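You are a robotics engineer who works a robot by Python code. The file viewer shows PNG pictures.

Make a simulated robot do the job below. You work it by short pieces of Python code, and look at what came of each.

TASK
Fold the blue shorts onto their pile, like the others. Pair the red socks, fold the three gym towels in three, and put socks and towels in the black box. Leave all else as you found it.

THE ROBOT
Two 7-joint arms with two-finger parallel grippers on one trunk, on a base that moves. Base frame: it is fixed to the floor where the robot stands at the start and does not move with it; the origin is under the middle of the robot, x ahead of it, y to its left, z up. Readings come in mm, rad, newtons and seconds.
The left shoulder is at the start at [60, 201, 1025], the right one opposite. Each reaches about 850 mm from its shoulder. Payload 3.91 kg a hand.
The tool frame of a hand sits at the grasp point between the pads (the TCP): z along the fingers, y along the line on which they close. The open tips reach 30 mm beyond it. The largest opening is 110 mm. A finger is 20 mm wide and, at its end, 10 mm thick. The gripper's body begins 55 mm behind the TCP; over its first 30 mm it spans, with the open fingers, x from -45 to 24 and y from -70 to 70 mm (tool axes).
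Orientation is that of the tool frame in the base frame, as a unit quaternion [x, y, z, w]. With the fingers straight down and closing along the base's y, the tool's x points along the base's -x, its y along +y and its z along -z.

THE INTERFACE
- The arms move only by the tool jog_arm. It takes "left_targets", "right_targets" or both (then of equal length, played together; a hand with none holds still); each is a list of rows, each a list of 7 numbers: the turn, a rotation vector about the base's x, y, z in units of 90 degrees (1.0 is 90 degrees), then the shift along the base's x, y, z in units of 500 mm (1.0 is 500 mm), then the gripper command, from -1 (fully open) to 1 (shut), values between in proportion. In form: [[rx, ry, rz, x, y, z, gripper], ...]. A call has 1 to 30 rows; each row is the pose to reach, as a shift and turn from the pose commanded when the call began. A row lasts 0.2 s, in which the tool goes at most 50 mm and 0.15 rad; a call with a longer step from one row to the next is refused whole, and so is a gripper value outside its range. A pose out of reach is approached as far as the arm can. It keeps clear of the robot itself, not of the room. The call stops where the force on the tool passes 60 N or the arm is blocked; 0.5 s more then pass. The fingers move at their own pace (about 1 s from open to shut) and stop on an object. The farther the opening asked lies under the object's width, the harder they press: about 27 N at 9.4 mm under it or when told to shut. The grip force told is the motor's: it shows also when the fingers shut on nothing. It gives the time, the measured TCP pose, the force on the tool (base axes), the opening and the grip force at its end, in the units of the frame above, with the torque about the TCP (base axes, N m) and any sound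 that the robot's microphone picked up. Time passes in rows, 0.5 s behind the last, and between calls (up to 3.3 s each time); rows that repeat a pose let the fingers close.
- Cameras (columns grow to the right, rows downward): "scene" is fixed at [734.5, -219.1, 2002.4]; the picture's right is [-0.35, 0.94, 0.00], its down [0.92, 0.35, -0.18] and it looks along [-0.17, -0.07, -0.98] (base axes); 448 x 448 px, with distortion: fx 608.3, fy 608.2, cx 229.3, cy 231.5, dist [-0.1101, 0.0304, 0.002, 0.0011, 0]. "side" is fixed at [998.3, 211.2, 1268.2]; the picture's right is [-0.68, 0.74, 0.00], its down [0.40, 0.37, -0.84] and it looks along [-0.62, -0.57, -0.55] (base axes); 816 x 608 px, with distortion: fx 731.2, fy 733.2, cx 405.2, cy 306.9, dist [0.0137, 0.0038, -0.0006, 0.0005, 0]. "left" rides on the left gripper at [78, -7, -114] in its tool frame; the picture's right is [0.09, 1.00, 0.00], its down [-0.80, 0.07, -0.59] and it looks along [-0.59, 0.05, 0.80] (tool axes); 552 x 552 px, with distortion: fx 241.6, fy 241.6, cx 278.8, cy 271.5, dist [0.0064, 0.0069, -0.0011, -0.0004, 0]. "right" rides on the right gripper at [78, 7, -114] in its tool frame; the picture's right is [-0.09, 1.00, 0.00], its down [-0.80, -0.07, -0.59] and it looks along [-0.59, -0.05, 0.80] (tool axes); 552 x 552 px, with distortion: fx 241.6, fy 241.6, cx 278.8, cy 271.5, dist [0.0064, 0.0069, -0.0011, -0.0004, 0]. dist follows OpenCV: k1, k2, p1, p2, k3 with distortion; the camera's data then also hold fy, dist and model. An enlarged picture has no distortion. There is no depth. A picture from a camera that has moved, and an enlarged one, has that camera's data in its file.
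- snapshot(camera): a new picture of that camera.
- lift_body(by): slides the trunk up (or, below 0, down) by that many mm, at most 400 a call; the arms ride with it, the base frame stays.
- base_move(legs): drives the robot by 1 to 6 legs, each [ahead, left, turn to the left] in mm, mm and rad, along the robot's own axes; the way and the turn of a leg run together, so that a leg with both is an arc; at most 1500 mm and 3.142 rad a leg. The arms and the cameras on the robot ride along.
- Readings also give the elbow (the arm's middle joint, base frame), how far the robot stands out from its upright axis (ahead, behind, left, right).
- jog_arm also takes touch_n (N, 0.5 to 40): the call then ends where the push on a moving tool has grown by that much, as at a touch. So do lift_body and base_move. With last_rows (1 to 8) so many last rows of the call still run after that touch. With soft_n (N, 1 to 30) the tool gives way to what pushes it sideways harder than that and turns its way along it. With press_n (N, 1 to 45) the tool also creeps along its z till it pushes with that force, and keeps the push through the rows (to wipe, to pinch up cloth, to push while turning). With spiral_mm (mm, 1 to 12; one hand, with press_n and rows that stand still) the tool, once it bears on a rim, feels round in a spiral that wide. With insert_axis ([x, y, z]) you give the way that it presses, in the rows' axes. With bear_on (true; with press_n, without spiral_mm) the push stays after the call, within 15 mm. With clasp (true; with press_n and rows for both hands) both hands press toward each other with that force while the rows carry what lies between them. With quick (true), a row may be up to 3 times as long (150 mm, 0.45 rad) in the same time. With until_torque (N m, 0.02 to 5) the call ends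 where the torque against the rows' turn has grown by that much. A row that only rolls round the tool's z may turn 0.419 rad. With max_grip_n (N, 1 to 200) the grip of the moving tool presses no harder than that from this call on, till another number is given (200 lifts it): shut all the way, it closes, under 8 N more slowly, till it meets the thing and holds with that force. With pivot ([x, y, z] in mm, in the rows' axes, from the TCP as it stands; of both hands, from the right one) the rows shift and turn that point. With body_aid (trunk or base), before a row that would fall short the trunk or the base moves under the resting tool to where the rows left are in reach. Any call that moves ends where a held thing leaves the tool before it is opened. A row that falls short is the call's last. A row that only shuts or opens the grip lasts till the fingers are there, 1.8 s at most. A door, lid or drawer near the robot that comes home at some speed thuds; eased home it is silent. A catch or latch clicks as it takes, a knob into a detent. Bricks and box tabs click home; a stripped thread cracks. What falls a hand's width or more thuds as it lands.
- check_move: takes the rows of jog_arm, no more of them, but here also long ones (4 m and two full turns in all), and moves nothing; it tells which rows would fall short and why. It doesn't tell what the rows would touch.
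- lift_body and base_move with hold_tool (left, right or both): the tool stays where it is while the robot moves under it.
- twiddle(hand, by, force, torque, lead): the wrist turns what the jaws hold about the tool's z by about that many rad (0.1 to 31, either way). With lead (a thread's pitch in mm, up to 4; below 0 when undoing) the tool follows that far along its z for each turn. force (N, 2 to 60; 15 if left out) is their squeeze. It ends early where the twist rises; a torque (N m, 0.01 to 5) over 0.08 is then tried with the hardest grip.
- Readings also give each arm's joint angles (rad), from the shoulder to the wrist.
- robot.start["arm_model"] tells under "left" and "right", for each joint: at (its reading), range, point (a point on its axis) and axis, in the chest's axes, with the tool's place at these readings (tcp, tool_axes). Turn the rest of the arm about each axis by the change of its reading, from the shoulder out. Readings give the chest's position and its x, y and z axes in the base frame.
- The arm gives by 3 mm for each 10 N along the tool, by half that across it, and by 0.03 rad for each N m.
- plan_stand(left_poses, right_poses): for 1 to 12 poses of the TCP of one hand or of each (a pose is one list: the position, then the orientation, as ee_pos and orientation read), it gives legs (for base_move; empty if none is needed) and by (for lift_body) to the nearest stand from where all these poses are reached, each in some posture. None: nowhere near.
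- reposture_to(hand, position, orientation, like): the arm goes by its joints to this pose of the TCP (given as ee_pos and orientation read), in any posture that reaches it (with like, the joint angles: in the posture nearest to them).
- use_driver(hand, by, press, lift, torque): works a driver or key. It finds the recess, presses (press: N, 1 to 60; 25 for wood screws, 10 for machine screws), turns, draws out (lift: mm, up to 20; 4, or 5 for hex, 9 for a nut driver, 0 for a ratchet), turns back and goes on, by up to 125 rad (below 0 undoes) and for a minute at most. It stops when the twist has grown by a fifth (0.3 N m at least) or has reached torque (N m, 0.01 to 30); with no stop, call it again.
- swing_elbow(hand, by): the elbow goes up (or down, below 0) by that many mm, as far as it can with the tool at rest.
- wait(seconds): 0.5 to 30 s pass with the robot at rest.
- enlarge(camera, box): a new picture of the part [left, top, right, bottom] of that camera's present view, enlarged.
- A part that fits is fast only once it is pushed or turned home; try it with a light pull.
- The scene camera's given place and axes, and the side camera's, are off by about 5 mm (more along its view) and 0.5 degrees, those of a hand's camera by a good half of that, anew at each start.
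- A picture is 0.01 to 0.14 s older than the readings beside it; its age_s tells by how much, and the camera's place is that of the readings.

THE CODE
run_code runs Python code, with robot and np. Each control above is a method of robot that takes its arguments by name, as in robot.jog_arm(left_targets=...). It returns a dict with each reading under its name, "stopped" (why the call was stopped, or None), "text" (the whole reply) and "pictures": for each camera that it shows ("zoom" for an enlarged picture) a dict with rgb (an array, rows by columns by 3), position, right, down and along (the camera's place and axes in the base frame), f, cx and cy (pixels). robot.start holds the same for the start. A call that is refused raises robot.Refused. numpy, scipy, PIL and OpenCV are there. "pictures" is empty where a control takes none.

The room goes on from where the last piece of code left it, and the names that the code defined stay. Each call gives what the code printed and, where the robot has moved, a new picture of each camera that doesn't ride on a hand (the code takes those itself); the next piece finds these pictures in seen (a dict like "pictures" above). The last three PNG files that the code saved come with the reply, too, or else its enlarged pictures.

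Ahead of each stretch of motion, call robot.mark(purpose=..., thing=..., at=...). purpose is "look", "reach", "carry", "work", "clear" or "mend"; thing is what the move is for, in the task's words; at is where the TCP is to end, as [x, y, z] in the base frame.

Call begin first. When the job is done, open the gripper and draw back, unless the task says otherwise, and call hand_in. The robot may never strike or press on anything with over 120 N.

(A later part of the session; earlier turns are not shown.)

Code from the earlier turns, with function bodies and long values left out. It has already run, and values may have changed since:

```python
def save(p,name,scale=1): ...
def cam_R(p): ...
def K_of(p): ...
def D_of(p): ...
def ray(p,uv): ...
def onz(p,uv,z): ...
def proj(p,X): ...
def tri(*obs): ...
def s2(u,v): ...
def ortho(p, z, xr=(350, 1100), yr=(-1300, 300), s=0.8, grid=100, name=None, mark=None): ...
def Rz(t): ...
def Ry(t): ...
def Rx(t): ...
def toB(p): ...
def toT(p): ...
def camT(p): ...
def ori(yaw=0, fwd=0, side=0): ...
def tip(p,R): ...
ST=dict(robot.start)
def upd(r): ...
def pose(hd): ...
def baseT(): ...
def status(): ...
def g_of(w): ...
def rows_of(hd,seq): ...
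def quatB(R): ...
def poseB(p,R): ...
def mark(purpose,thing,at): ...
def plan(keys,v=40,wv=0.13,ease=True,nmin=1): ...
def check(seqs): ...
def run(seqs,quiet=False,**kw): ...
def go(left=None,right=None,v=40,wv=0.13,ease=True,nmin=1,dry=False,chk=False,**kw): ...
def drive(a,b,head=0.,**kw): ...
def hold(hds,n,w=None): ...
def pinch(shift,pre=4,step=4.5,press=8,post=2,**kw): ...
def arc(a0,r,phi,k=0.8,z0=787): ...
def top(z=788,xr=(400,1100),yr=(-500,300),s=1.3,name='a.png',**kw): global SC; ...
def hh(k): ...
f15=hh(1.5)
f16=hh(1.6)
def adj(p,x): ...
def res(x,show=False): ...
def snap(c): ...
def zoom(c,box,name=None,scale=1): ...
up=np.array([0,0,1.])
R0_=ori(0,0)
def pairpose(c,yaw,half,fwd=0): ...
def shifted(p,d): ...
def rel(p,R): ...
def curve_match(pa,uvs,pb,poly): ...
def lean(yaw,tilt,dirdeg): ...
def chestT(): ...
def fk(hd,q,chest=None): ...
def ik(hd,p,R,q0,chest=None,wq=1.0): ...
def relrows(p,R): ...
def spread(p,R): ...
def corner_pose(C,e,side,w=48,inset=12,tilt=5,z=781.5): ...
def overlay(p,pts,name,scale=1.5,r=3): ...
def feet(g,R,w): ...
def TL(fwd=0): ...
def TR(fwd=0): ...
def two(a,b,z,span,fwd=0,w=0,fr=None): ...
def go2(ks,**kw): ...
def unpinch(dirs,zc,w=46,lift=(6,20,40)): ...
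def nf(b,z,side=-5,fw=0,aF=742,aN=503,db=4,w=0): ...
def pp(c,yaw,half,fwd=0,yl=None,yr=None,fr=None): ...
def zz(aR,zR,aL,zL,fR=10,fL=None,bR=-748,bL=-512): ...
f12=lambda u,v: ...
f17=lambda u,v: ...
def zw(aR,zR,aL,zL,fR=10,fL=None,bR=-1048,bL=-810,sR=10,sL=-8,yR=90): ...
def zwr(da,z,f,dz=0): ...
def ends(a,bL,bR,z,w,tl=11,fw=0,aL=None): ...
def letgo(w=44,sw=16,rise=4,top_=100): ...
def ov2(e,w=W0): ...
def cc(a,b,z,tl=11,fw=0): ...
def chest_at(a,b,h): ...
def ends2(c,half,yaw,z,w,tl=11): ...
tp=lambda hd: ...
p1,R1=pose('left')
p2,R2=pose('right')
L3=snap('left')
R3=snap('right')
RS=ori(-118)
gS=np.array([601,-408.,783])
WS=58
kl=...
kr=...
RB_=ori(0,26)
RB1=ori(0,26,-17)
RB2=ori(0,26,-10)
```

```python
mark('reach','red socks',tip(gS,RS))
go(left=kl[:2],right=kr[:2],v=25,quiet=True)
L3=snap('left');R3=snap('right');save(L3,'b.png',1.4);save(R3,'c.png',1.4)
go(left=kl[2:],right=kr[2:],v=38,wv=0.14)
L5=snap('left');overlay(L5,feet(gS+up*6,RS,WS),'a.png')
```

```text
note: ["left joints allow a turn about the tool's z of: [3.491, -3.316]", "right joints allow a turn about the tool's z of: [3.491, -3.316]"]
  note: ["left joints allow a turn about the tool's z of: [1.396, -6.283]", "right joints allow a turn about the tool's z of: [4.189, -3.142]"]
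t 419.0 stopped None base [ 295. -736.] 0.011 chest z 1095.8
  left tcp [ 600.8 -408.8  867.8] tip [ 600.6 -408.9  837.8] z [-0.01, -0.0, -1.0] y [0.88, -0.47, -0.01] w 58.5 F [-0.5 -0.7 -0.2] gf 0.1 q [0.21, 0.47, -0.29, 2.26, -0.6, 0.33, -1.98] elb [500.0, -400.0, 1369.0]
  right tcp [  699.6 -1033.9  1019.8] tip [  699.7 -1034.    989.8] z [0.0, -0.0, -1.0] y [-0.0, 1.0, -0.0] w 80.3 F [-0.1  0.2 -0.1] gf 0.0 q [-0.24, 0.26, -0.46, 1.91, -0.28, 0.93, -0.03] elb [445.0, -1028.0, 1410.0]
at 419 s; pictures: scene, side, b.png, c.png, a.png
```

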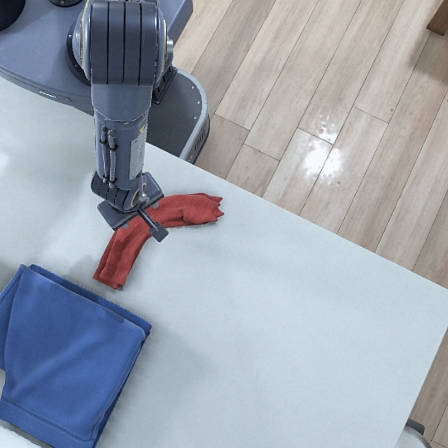

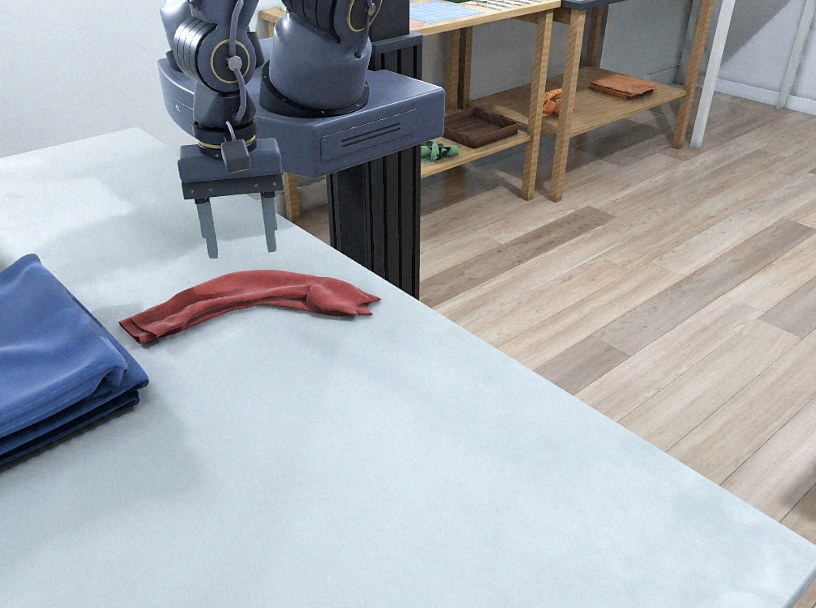

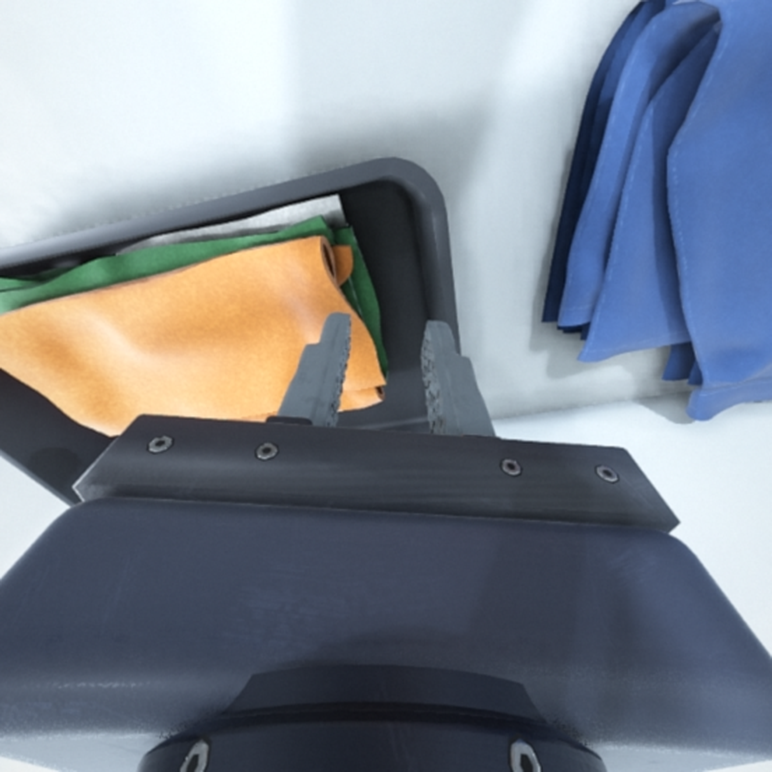

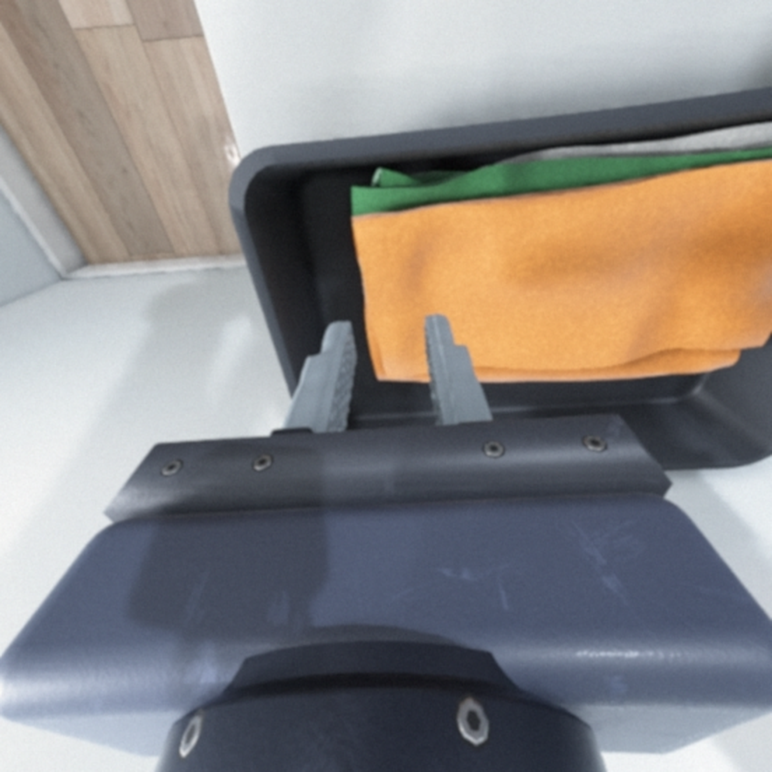

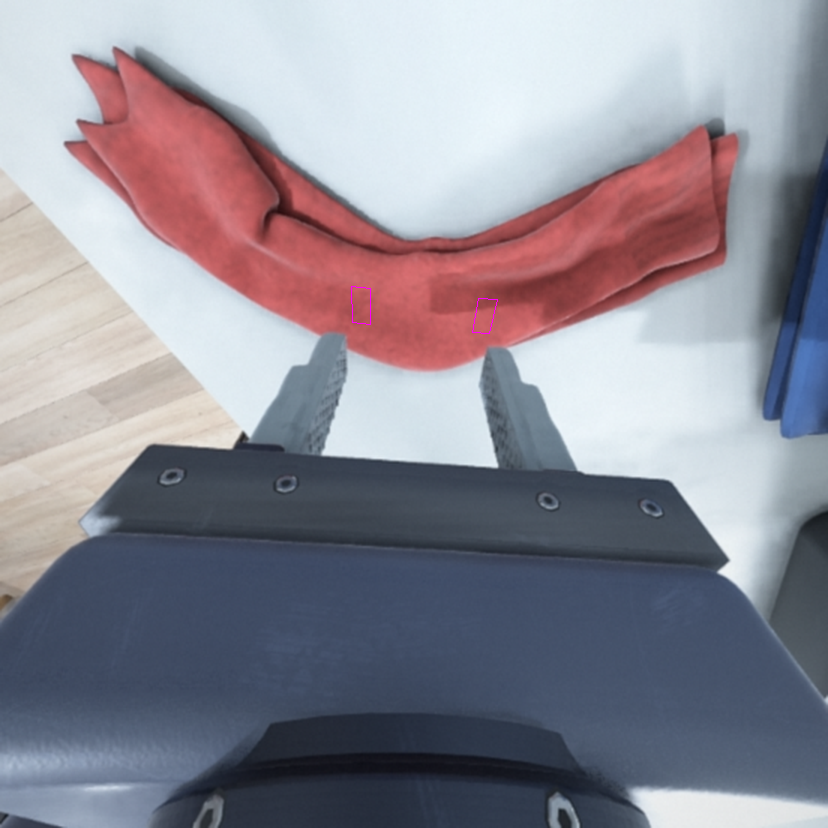

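```python
gS=np.array([603,-403.5,783])
go(left=[(tip(gS+up*8,RS),RS,WS)],v=16,quiet=True)
pinch({'left':[0,0,0]},pre=6,step=7,press=9,post=1)
za=zoom('side',[90,170,410,380],'a.png',1.3)
mark('carry','red socks',[1005,-775,835])
go(left=[(tip(gS+up*30,RS),RS,0)],v=10)
za=zoom('side',[90,170,410,380],'b.png',1.3);zl=zoom('left',[60,20,500,330],'c.png',1.5)
```

```text
note: ["left joints allow a turn about the tool's z of: [1.571, -6.283]"]
  note: ['left_mean force: [-1.16, -0.14, 8.3]', 'right_mean force: [-0.3, 0.17, -0.12]', "left joints allow a turn about the tool's z of: [1.745, -6.283]"]
t 430.5 stopped None base [ 295. -736.] 0.011 chest z 1095.7
  left tcp [ 603.2 -403.2  813.9] tip [ 603.5 -403.1  783.9] z [0.01, 0.01, -1.0] y [0.88, -0.47, 0.01] w 7.0 F [-0.9 -0.8  8.2] gf 11.7 q [0.21, 0.68, -0.38, 2.22, -0.66, 0.12, -1.91] elb [558.0, -400.0, 1329.0]
  right tcp [  699.7 -1034.5  1020.1] tip [  699.8 -1034.6   990.1] z [0.0, -0.0, -1.0] y [-0.0, 1.0, -0.0] w 80.3 F [-0.4  0.2 -0.1] gf 0.3 q [-0.24, 0.26, -0.46, 1.91, -0.28, 0.94, -0.03] elb [445.0, -1028.0, 1410.0]
  note: ["left joints allow a turn about the tool's z of: [1.571, -6.283]"]
t 431.5 stopped None base [ 295. -736.] 0.011 chest z 1095.7
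  left tcp [ 602.8 -403.2  840.4] tip [ 602.7 -403.3  810.4] z [-0.0, -0.0, -1.0] y [0.88, -0.47, -0.0] w 7.0 F [-0.9 -0.2 -0.7] gf 11.1 q [0.25, 0.56, -0.3, 2.23, -0.64, 0.25, -1.94] elb [527.0, -394.0, 1349.0]
  right tcp [  699.6 -1034.1  1020.4] tip [  699.8 -1034.2   990.4] z [0.0, -0.0, -1.0] y [-0.0, 1.0, -0.0] w 80.3 F [-0.2 -0.1  0. ] gf 0.0 q [-0.24, 0.26, -0.46, 1.91, -0.28, 0.94, -0.03] elb [445.0, -1029.0, 1410.0]
at 432 s; pictures: scene, side, a.png, b.png, c.png
```

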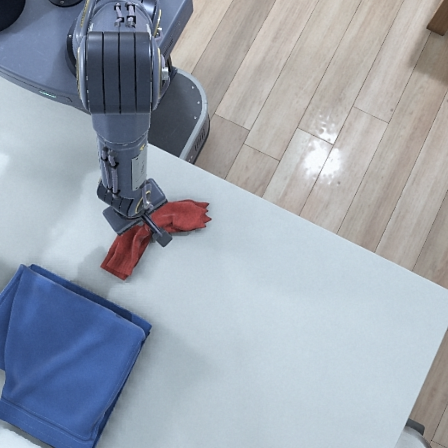

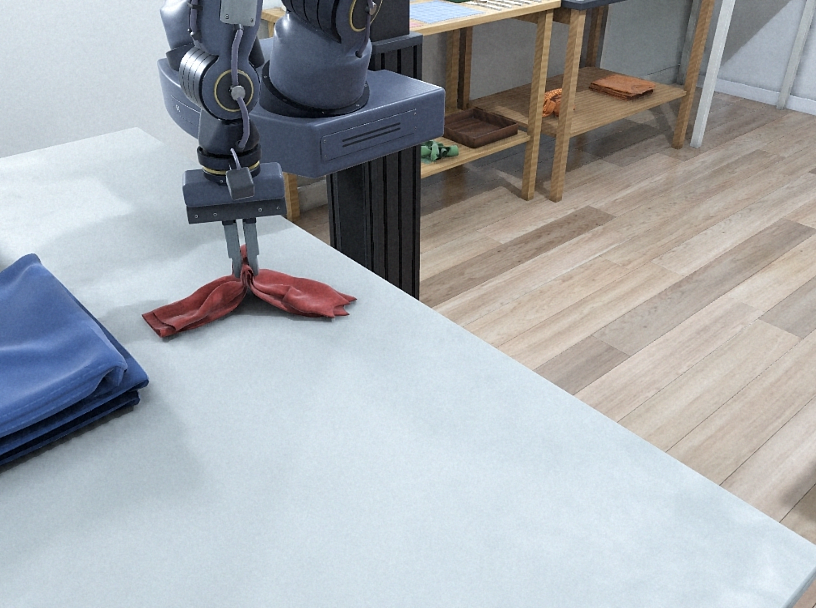

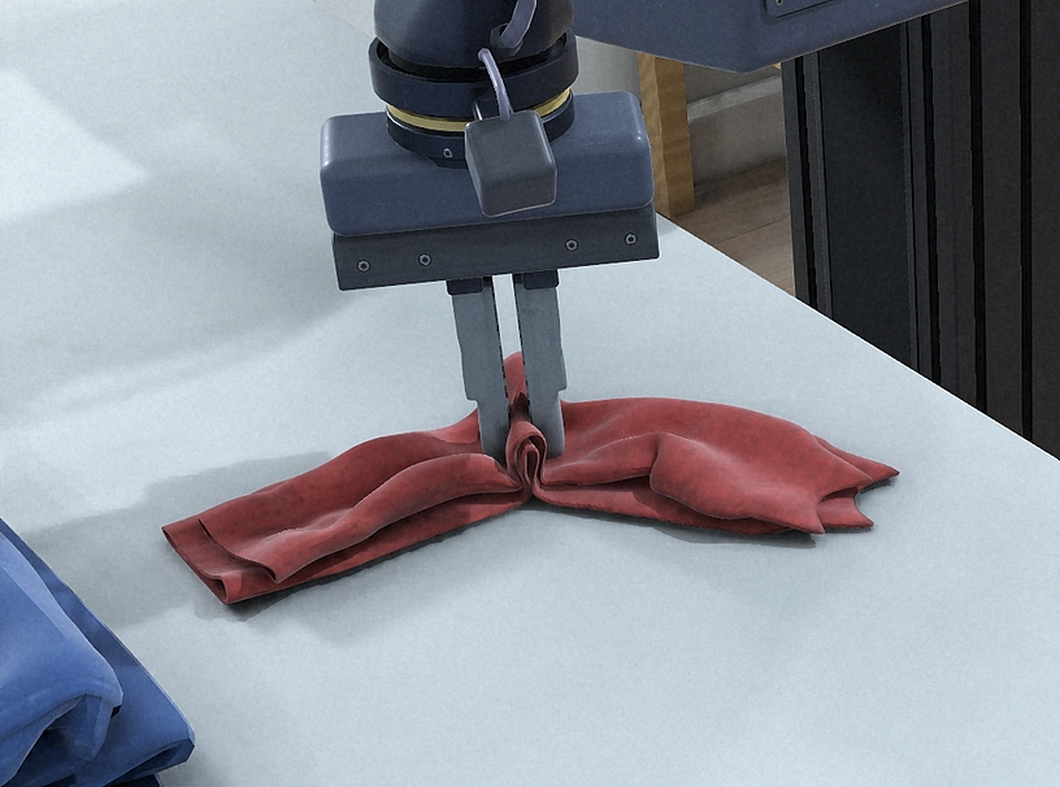

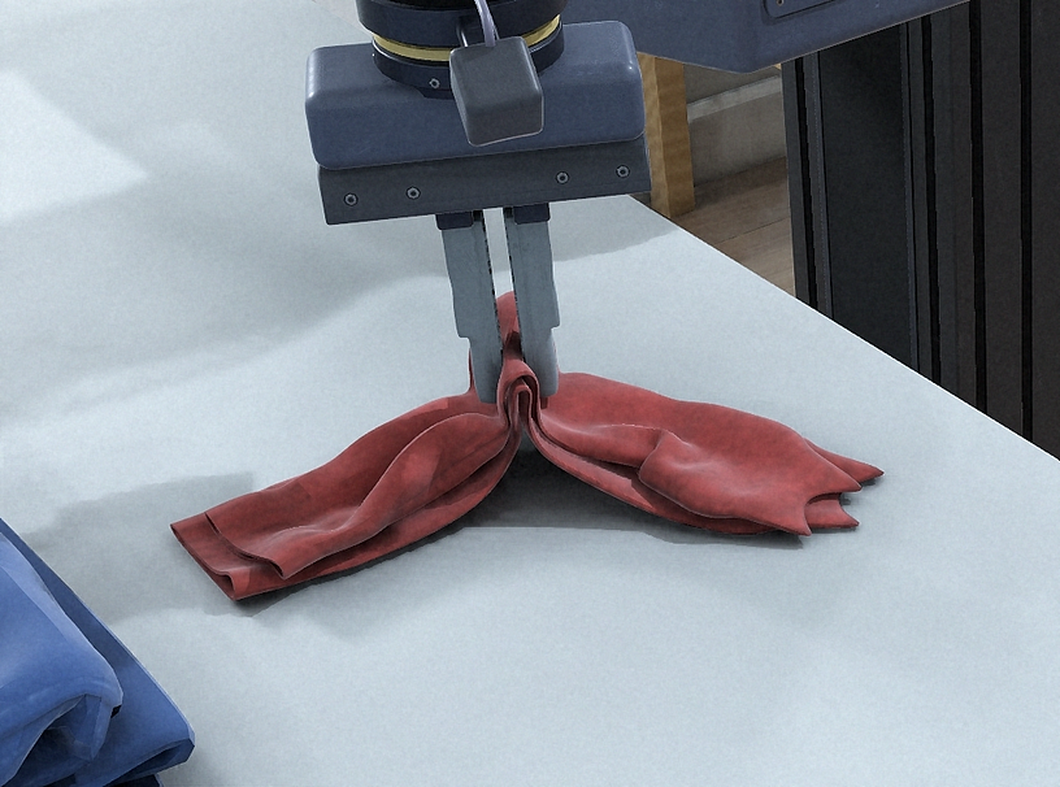

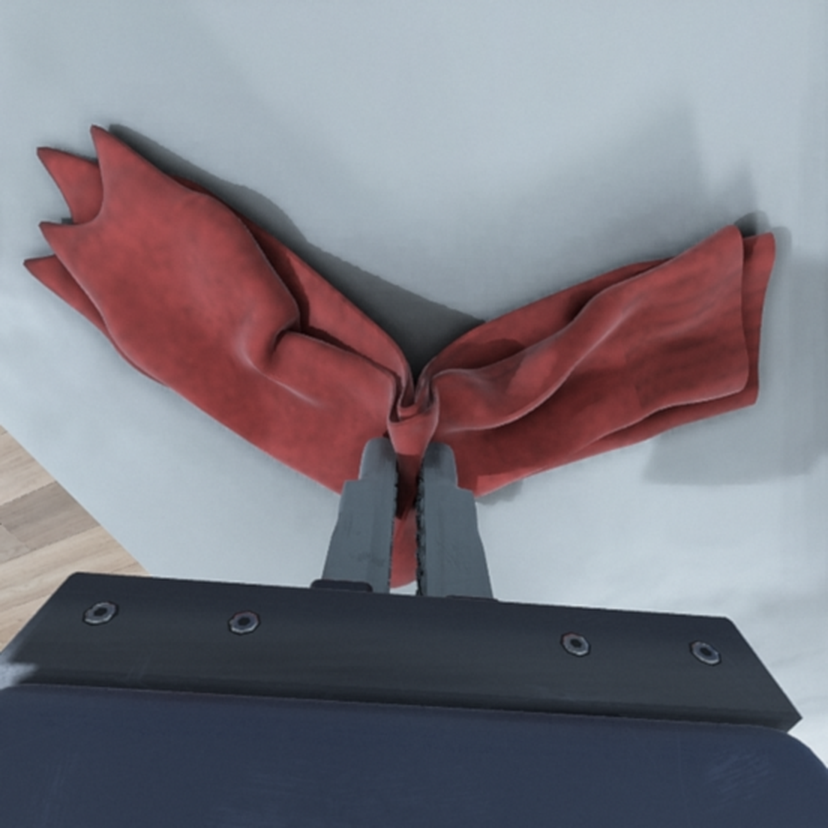

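```python
ks=[(tip([607,-405,900],RS),RS,0),(tip([665,-485,995],RS),ori(-88,6),0)]
go(left=ks,v=28,quiet=True)
za=zoom('side',[20,0,340,260],'a.png',1.3)
RBm=ori(-35,17,-8)
ks=[(tip([830,-680,1025],RBm),RBm,0),(tip([1005,-850,1020],RB1),RB1,0)]
go(left=ks,v=32,wv=0.12)
L3=snap('left');R3=snap('right');save(L3,'b.png',1.5);save(R3,'c.png',1.5)
```

```text
note: ["left joints allow a turn about the tool's z of: [1.745, -4.363]"]
  note: ["left joints allow a turn about the tool's z of: [3.665, -2.618]"]
t 440.2 stopped None base [ 295. -736.] 0.011 chest z 1095.8
  left tcp [ 991.4 -841.5 1045. ] tip [1004.4 -849.3 1019.1] z [0.44, -0.26, -0.86] y [-0.01, 0.96, -0.29] w 6.7 F [-1.3 -0.4 -0.4] gf 11.0 q [-0.53, 1.21, -0.14, 0.66, -0.15, 0.91, 0.56] elb [627.0, -641.0, 1263.0]
  right tcp [  699.8 -1035.3  1019.9] tip [  699.9 -1035.3   989.9] z [0.0, 0.0, -1.0] y [-0.0, 1.0, 0.0] w 80.3 F [-0.2  0.1 -0.1] gf 0.0 q [-0.24, 0.26, -0.46, 1.91, -0.28, 0.94, -0.03] elb [444.0, -1029.0, 1410.0]
at 441 s; pictures: scene, side, a.png, b.png, c.png
```

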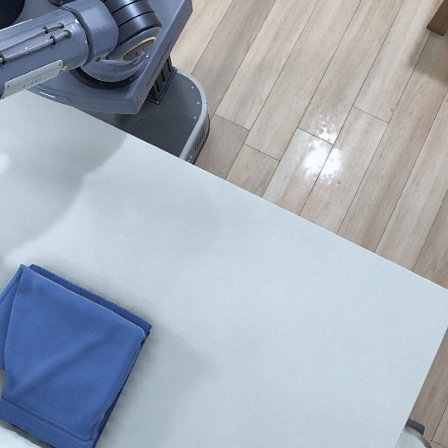

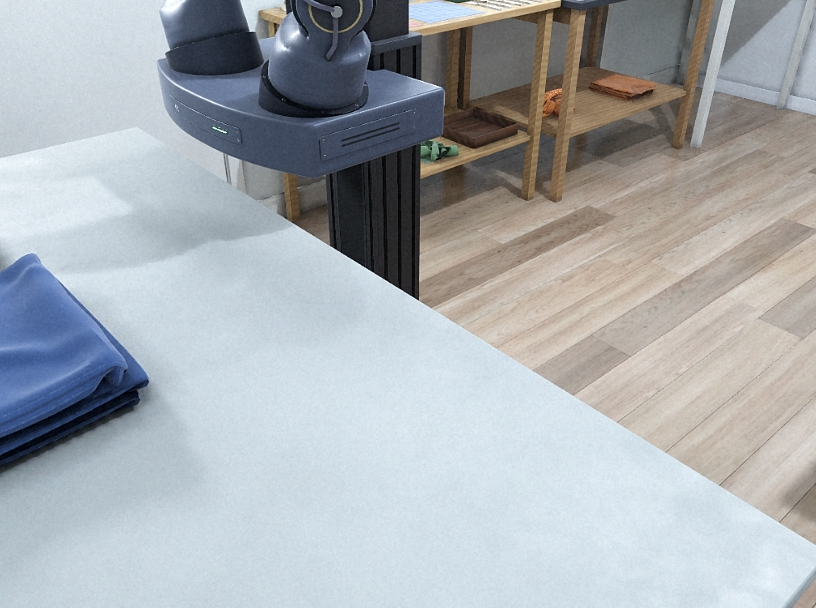

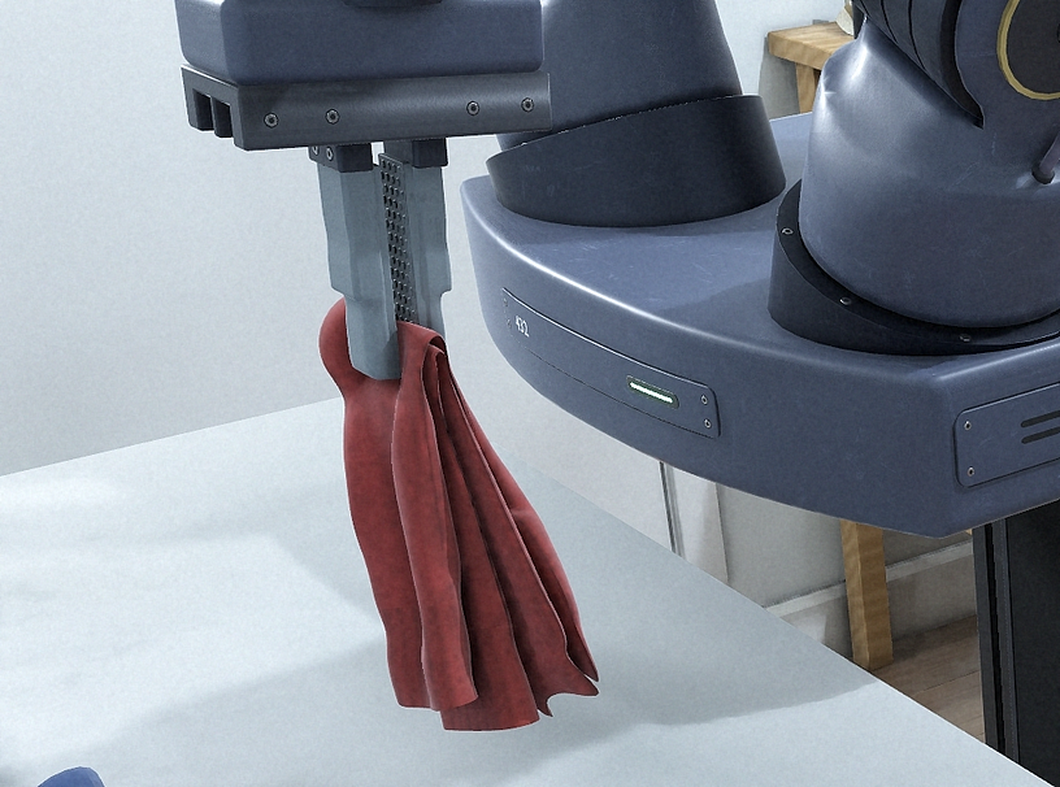

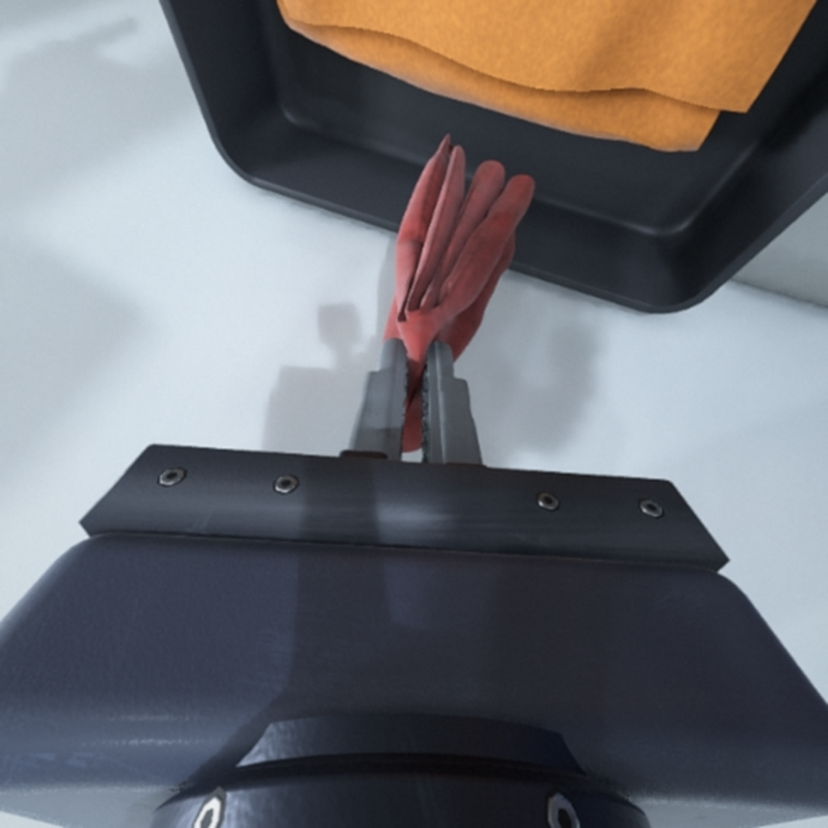

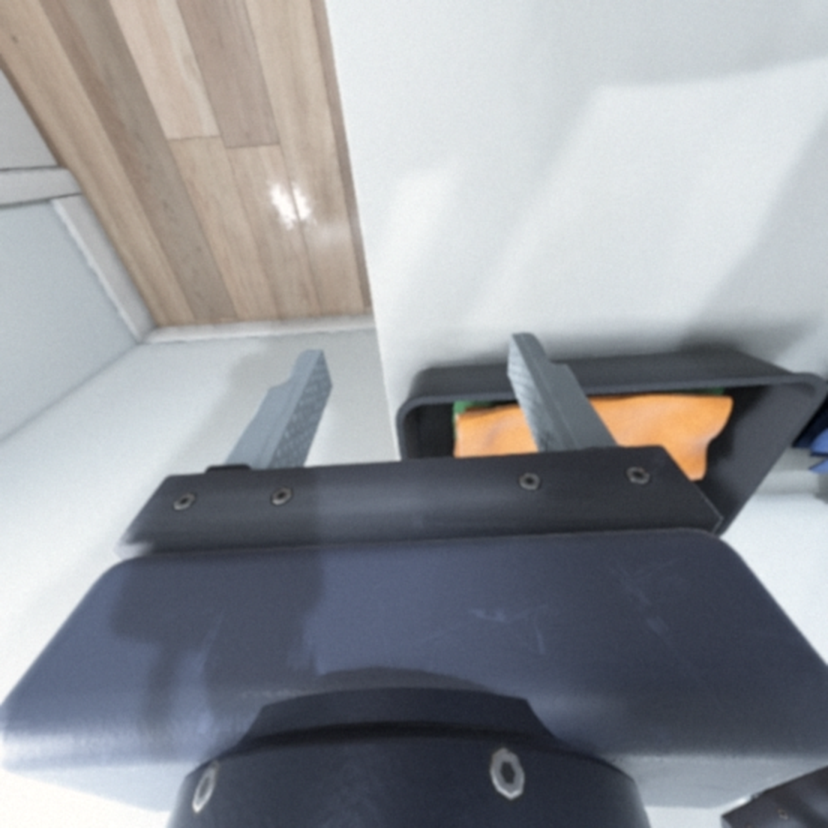

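```python
for z in(875,890,905):
    print(z,onz(L3,[f15(448,136),f15(458,147),f15(490,161),f15(525,176),f15(514,255)],z).round())
print('orange far edge',onz(L3,[f15(285,25),f15(420,90),f15(560,132),f15(690,151)],835).round())
print('far floor edge',onz(L3,[f15(300,125),f15(380,148),f15(580,210),f15(660,228)],786).round())
print('far rim',onz(L3,[f15(250,182),f15(380,226),f15(560,285),f15(660,310)],858).round())
zl=zoom('left',[220,60,400,240],'a.png',1.5)
```

```text
875 [[ 986. -884.  875.]
 [ 990. -877.  875.]
 [ 993. -856.  875.]
 [ 996. -833.  875.]
 [1049. -823.  875.]]
890 [[ 979. -881.  890.]
 [ 983. -874.  890.]
 [ 985. -855.  890.]
 [ 988. -833.  890.]
 [1038. -823.  890.]]
905 [[ 972. -877.  905.]
 [ 975. -871.  905.]
 [ 978. -853.  905.]
 [ 980. -833.  905.]
 [1026. -824.  905.]]
orange far edge [[  972. -1006.   835.]
 [  985.  -915.   835.]
 [  987.  -822.   835.]
 [  980.  -746.   835.]]
far floor edge [[ 1053. -1040.   786.]
 [ 1053.  -963.   786.]
 [ 1056.  -781.   786.]
 [ 1053.  -715.   786.]]
far rim [[ 1068. -1053.   858.]
 [ 1072.  -935.   858.]
 [ 1075.  -779.   858.]
 [ 1071.  -701.   858.]]
at 441 s; pictures: a.png
```

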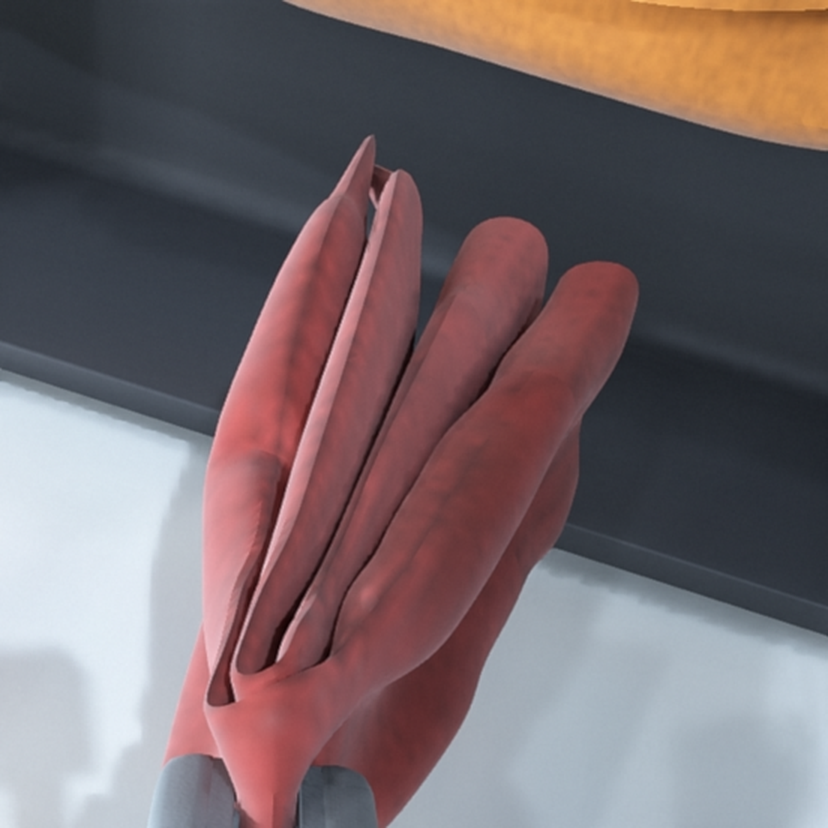

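```python
def sk(b,z,side,a=1014,fw=26):
    R=ori(0,fw,side);return (tip([a,b,z],R),R,0)
k1=[sk(-885,990,-20),sk(-902,942,-21)]
k2=[sk(-884,917,-20),sk(-855,892,-17),sk(-817,855,-11),sk(-787,822,-5,1015),sk(-778,808,-3,1015,24)]
q=go(left=k1+k2,dry=True)
mark('carry','red socks',k2[-1][0])
go(left=k1,v=20,quiet=True)
go(left=k2[:2],v=14)
L3=snap('left');save(L3,'b.png',1.6)
```

```text
check 9 rows: every row is in reach
  note: ["left joints allow a turn about the tool's z of: [3.665, -2.618]"]
  note: ["left joints allow a turn about the tool's z of: [3.84, -2.793]"]
t 444.7 stopped None base [ 295. -736.] 0.011 chest z 1095.8
  left tcp [1000.7 -846.1  918.2] tip [1013.8 -854.1  892.4] z [0.44, -0.27, -0.86] y [0.0, 0.96, -0.29] w 6.7 F [-1.1 -0.6 -0.2] gf 10.9 q [-0.46, 1.39, -0.14, 0.7, -0.15, 0.68, 0.54] elb [651.0, -650.0, 1205.0]
  right tcp [  699.8 -1035.4  1019.9] tip [  699.9 -1035.4   989.9] z [0.0, 0.0, -1.0] y [-0.0, 1.0, 0.0] w 80.3 F [-0.4 -0.1 -0.2] gf 0.0 q [-0.24, 0.26, -0.46, 1.91, -0.29, 0.94, -0.03] elb [444.0, -1029.0, 1410.0]
at 445 s; pictures: scene, side, b.png
```

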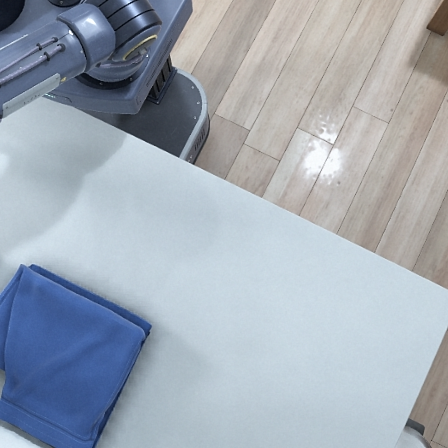

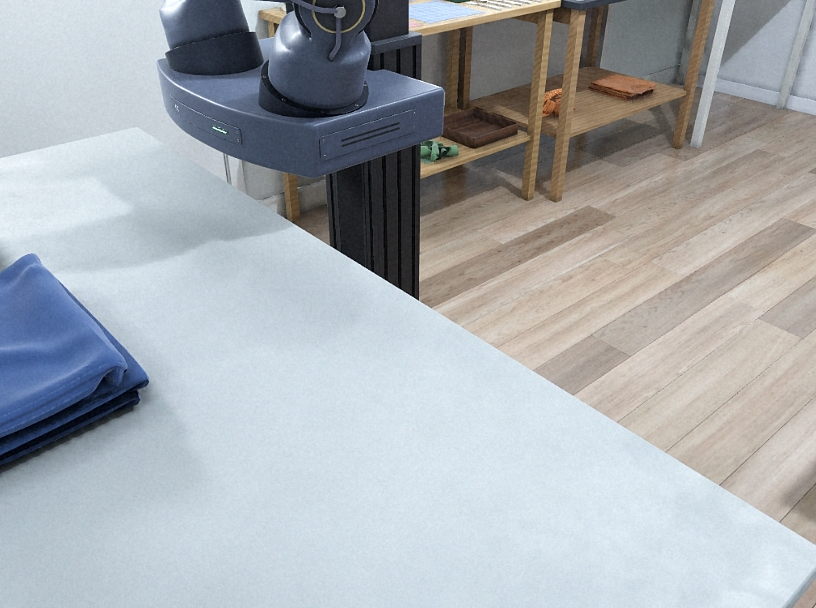

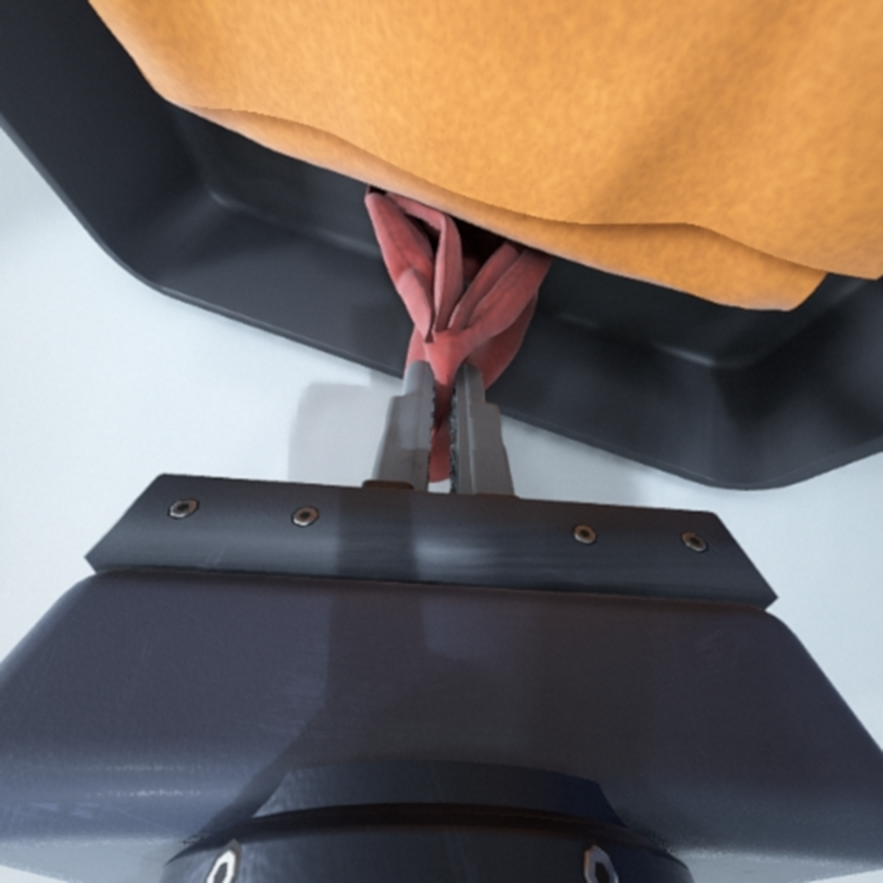

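```python
zl=zoom('left',[200,90,380,270],'a.png',1.7)
for z in(790,805,820):
    print(z,onz(L3,[f16(372,195),f16(445,215),f16(510,248),f16(545,262)],z).round().tolist())
```

```text
790 [[1013.0, -936.0, 790.0], [1012.0, -893.0, 790.0], [1020.0, -854.0, 790.0], [1022.0, -834.0, 790.0]]
805 [[1003.0, -929.0, 805.0], [1002.0, -889.0, 805.0], [1010.0, -853.0, 805.0], [1012.0, -834.0, 805.0]]
820 [[993.0, -921.0, 820.0], [992.0, -884.0, 820.0], [999.0, -851.0, 820.0], [1001.0, -834.0, 820.0]]
at 445 s; pictures: a.png
```

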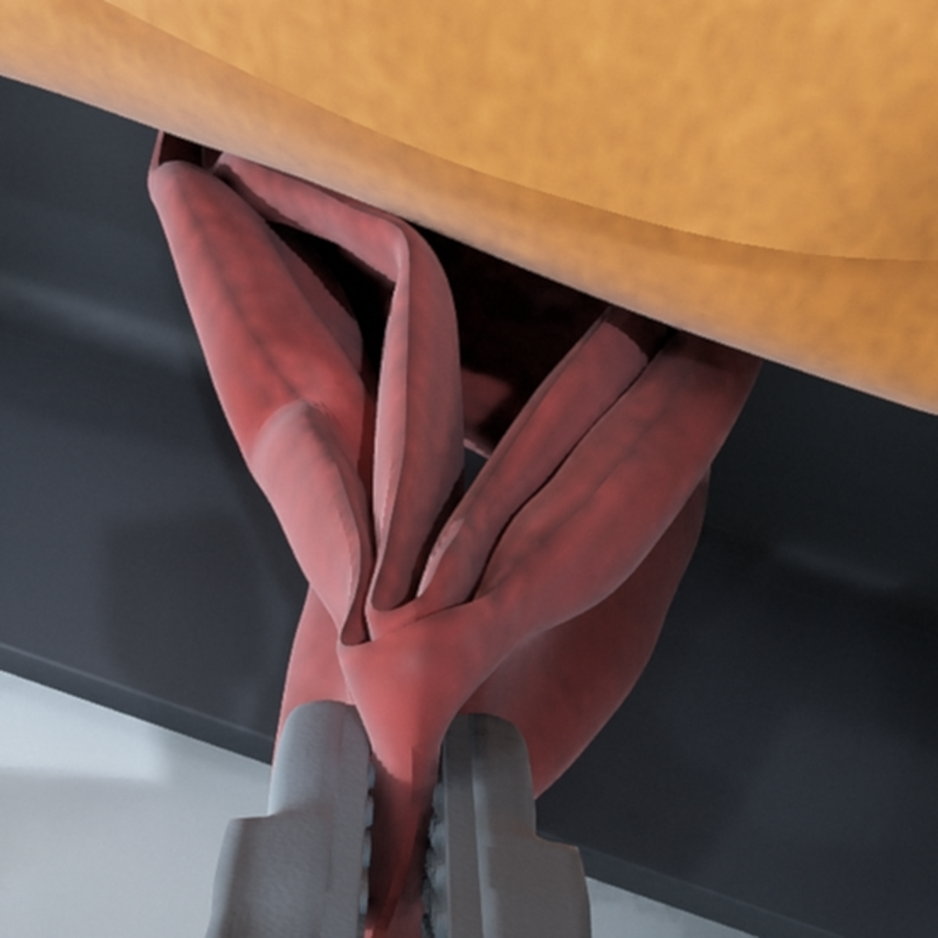

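```python
k3=[sk(-815,860,-11,1016),sk(-785,830,-6,1018),sk(-776,814,-4,1019,23)]
go(left=k3,v=14)
L3=snap('left');save(L3,'b.png',1.6)
```

```text
note: ["left joints allow a turn about the tool's z of: [3.665, -2.793]"]
t 447.3 stopped None base [ 295. -736.] 0.011 chest z 1095.8
  left tcp [1006.6 -774.4  841.7] tip [1018.4 -776.4  814.2] z [0.4, -0.07, -0.92] y [0.0, 1.0, -0.07] w 6.7 F [-1.  -0.6 -0.4] gf 10.9 q [-0.41, 1.5, -0.25, 0.65, -0.23, 0.73, 0.51] elb [664.0, -649.0, 1165.0]
  right tcp [  699.7 -1035.3  1019.9] tip [  699.8 -1035.3   989.9] z [0.0, 0.0, -1.0] y [-0.0, 1.0, 0.0] w 80.3 F [-0.4  0.1 -0.1] gf 0.0 q [-0.24, 0.26, -0.46, 1.91, -0.29, 0.94, -0.02] elb [444.0, -1029.0, 1410.0]
at 447 s; pictures: scene, side, b.png
```

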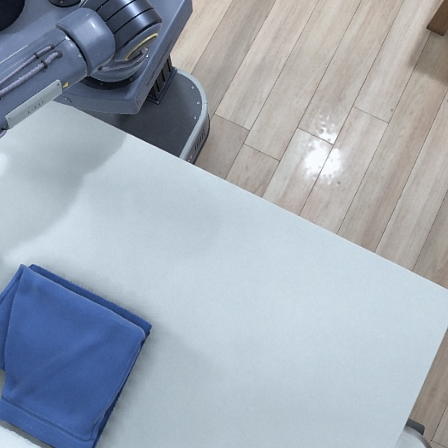

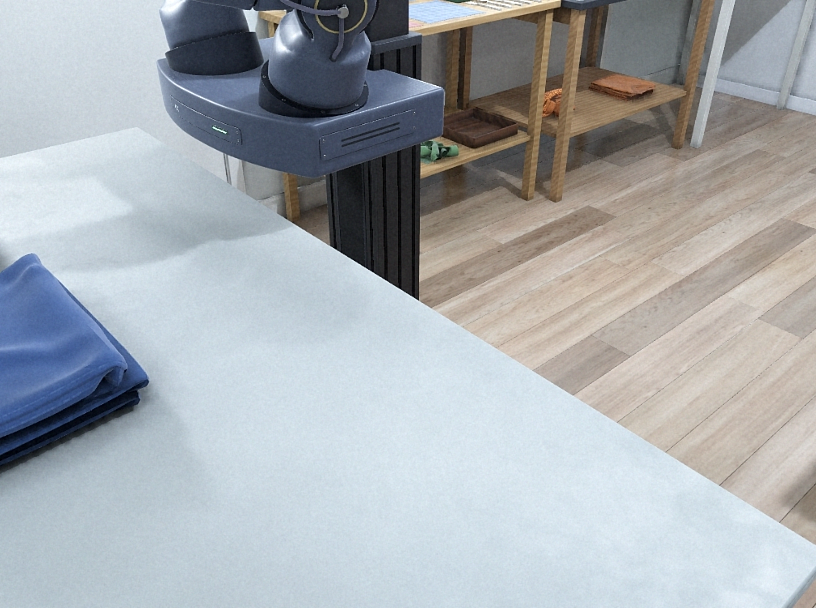

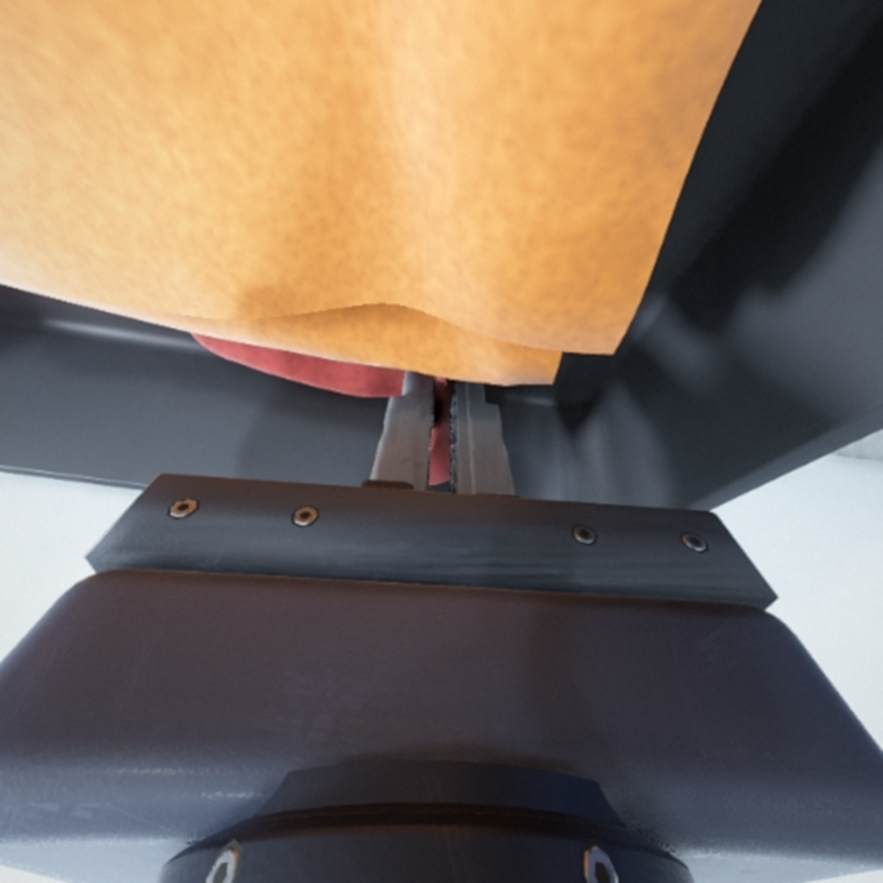

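```python
mark('clear','red socks',[1000,-790,1010])
p,R=pose('left');d=np.array([0,1.,0])
l=[(p+d*3-up*2,R,0),(p+d*6-up*4,R,0)];p=p+d*6-up*4
for i in range(1,6): l.append((p+d*(1.6+13*(i-1)/4),R,max(14,7+29*min(1,i/4))))
e=l[-1][0]
l+=[(e+d*x+up*z+np.array([da,0,0]),R,36) for x,z,da in((3,0,0),(8,1,0),(12,4,0),(14,12,1),(14,30,2),(12,60,2),(4,95,0),(-10,130,-2),(-28,160,-5),(-42,178,-7))]
run({'left':l})
L3=snap('left');save(L3,'b.png',1.6);zl=zoom('left',[110,20,400,260],'a.png',1.7)
```

```text
note: ["left joints allow a turn about the tool's z of: [3.665, -2.618]"]
t 451.3 stopped None base [ 295. -736.] 0.011 chest z 1095.7
  left tcp [1000.2 -796.4 1016.2] tip [1012.  -798.3  988.7] z [0.39, -0.06, -0.92] y [0.0, 1.0, -0.07] w 35.9 F [-0.8 -0.4 -0.2] gf 0.1 q [-0.52, 1.29, -0.23, 0.55, -0.22, 1.07, 0.49] elb [636.0, -650.0, 1240.0]
  right tcp [  699.9 -1035.4  1019.9] tip [  700.  -1035.4   989.9] z [0.0, 0.0, -1.0] y [-0.0, 1.0, 0.0] w 80.3 F [-0.3  0.2 -0.1] gf 0.1 q [-0.24, 0.26, -0.46, 1.91, -0.28, 0.94, -0.02] elb [444.0, -1029.0, 1410.0]
at 451 s; pictures: scene, side, b.png, a.png
```

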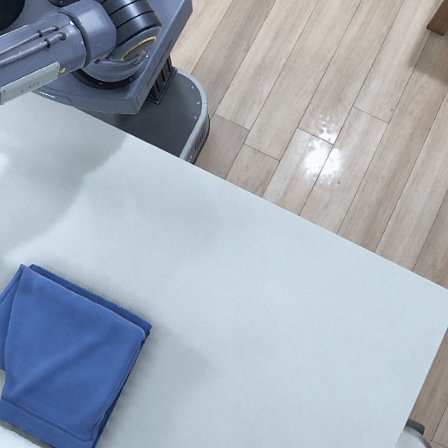

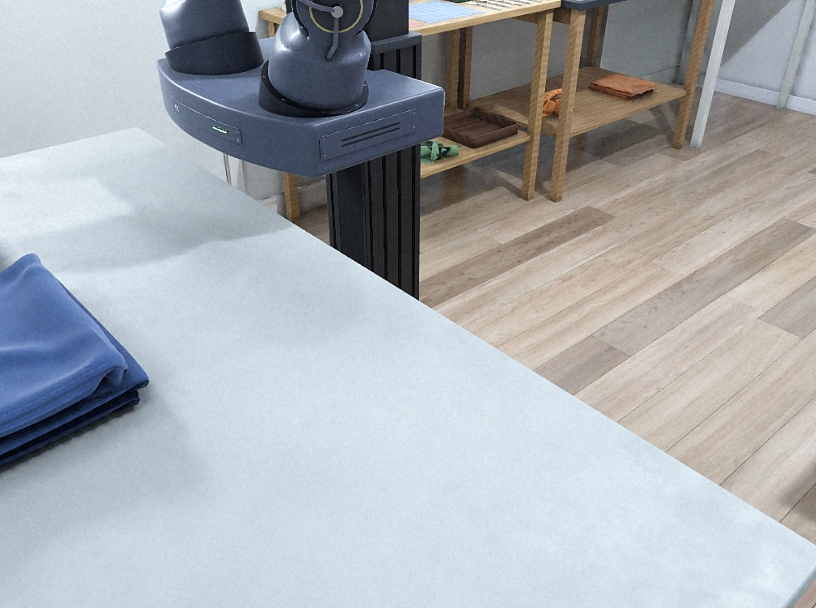

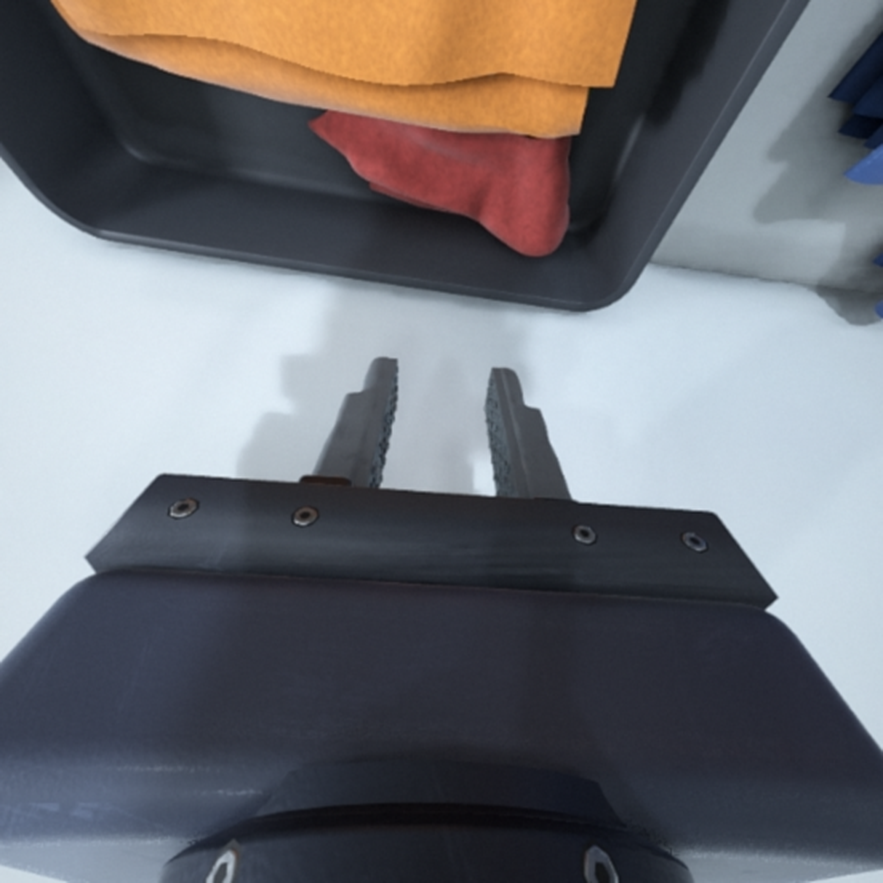

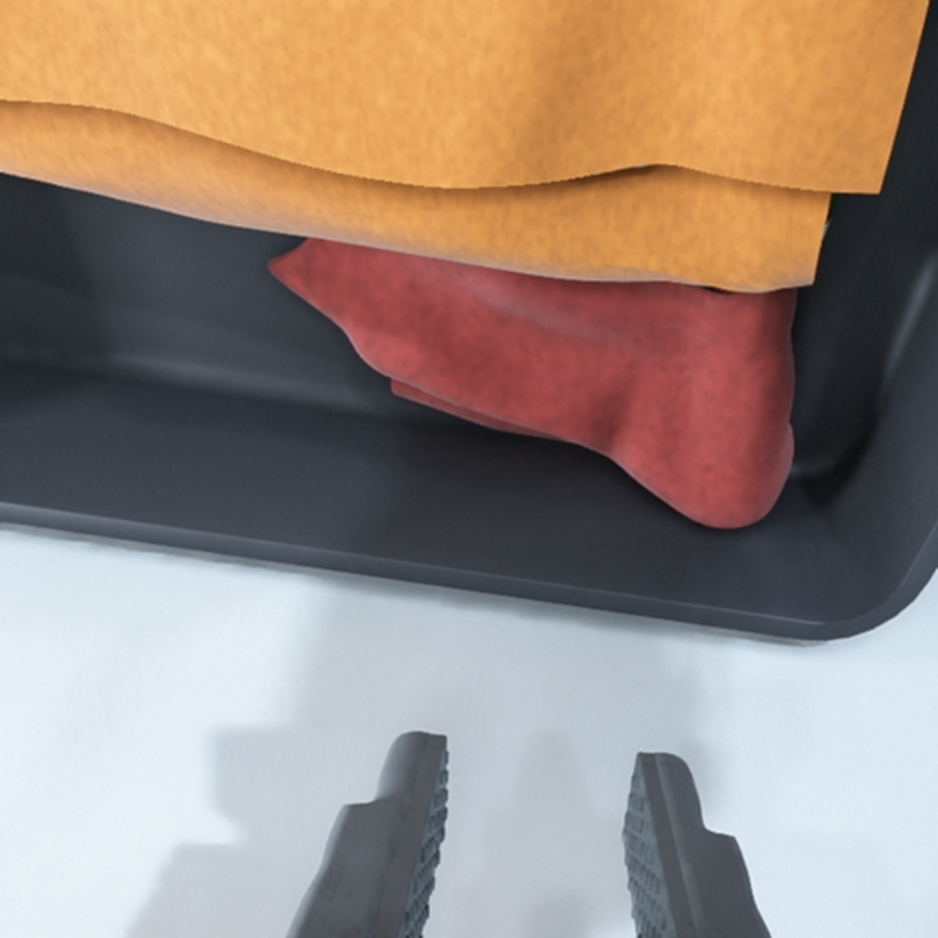

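```python
RF=ori(0,23,-3)
mark('clear','red socks',tip([790,-690,1060],RF))
go(left=[(tip([900,-745,1035],RF),RF,70),(tip([790,-690,1060],RF),RF,100)],v=35)
L3=snap('left');save(L3,'a.png',1.7)
zl=zoom('left',[50,70,310,290],'b.png',1.7)
zc=zoom('scene',[0,250,198,448],'c.png',1.8)
```

```text
note: ["left joints allow a turn about the tool's z of: [4.014, -3.491]"]
t 453.6 stopped None base [ 295. -736.] 0.011 chest z 1095.7
  left tcp [ 778.5 -688.  1087.3] tip [ 790.2 -689.3 1059.7] z [0.39, -0.04, -0.92] y [-0.0, 1.0, -0.05] w 100.3 F [-1.  -0.3 -0.3] gf 0.0 q [-0.83, 0.47, -0.39, 1.77, -0.39, 0.74, 0.7] elb [457.0, -537.0, 1418.0]
  right tcp [  699.9 -1035.   1019.9] tip [  700.1 -1035.1   989.9] z [0.0, -0.0, -1.0] y [-0.0, 1.0, -0.0] w 80.3 F [-0.4 -0.  -0.1] gf 0.1 q [-0.24, 0.26, -0.46, 1.91, -0.28, 0.94, -0.03] elb [445.0, -1028.0, 1410.0]
at 454 s; pictures: scene, side, a.png, b.png, c.png
```

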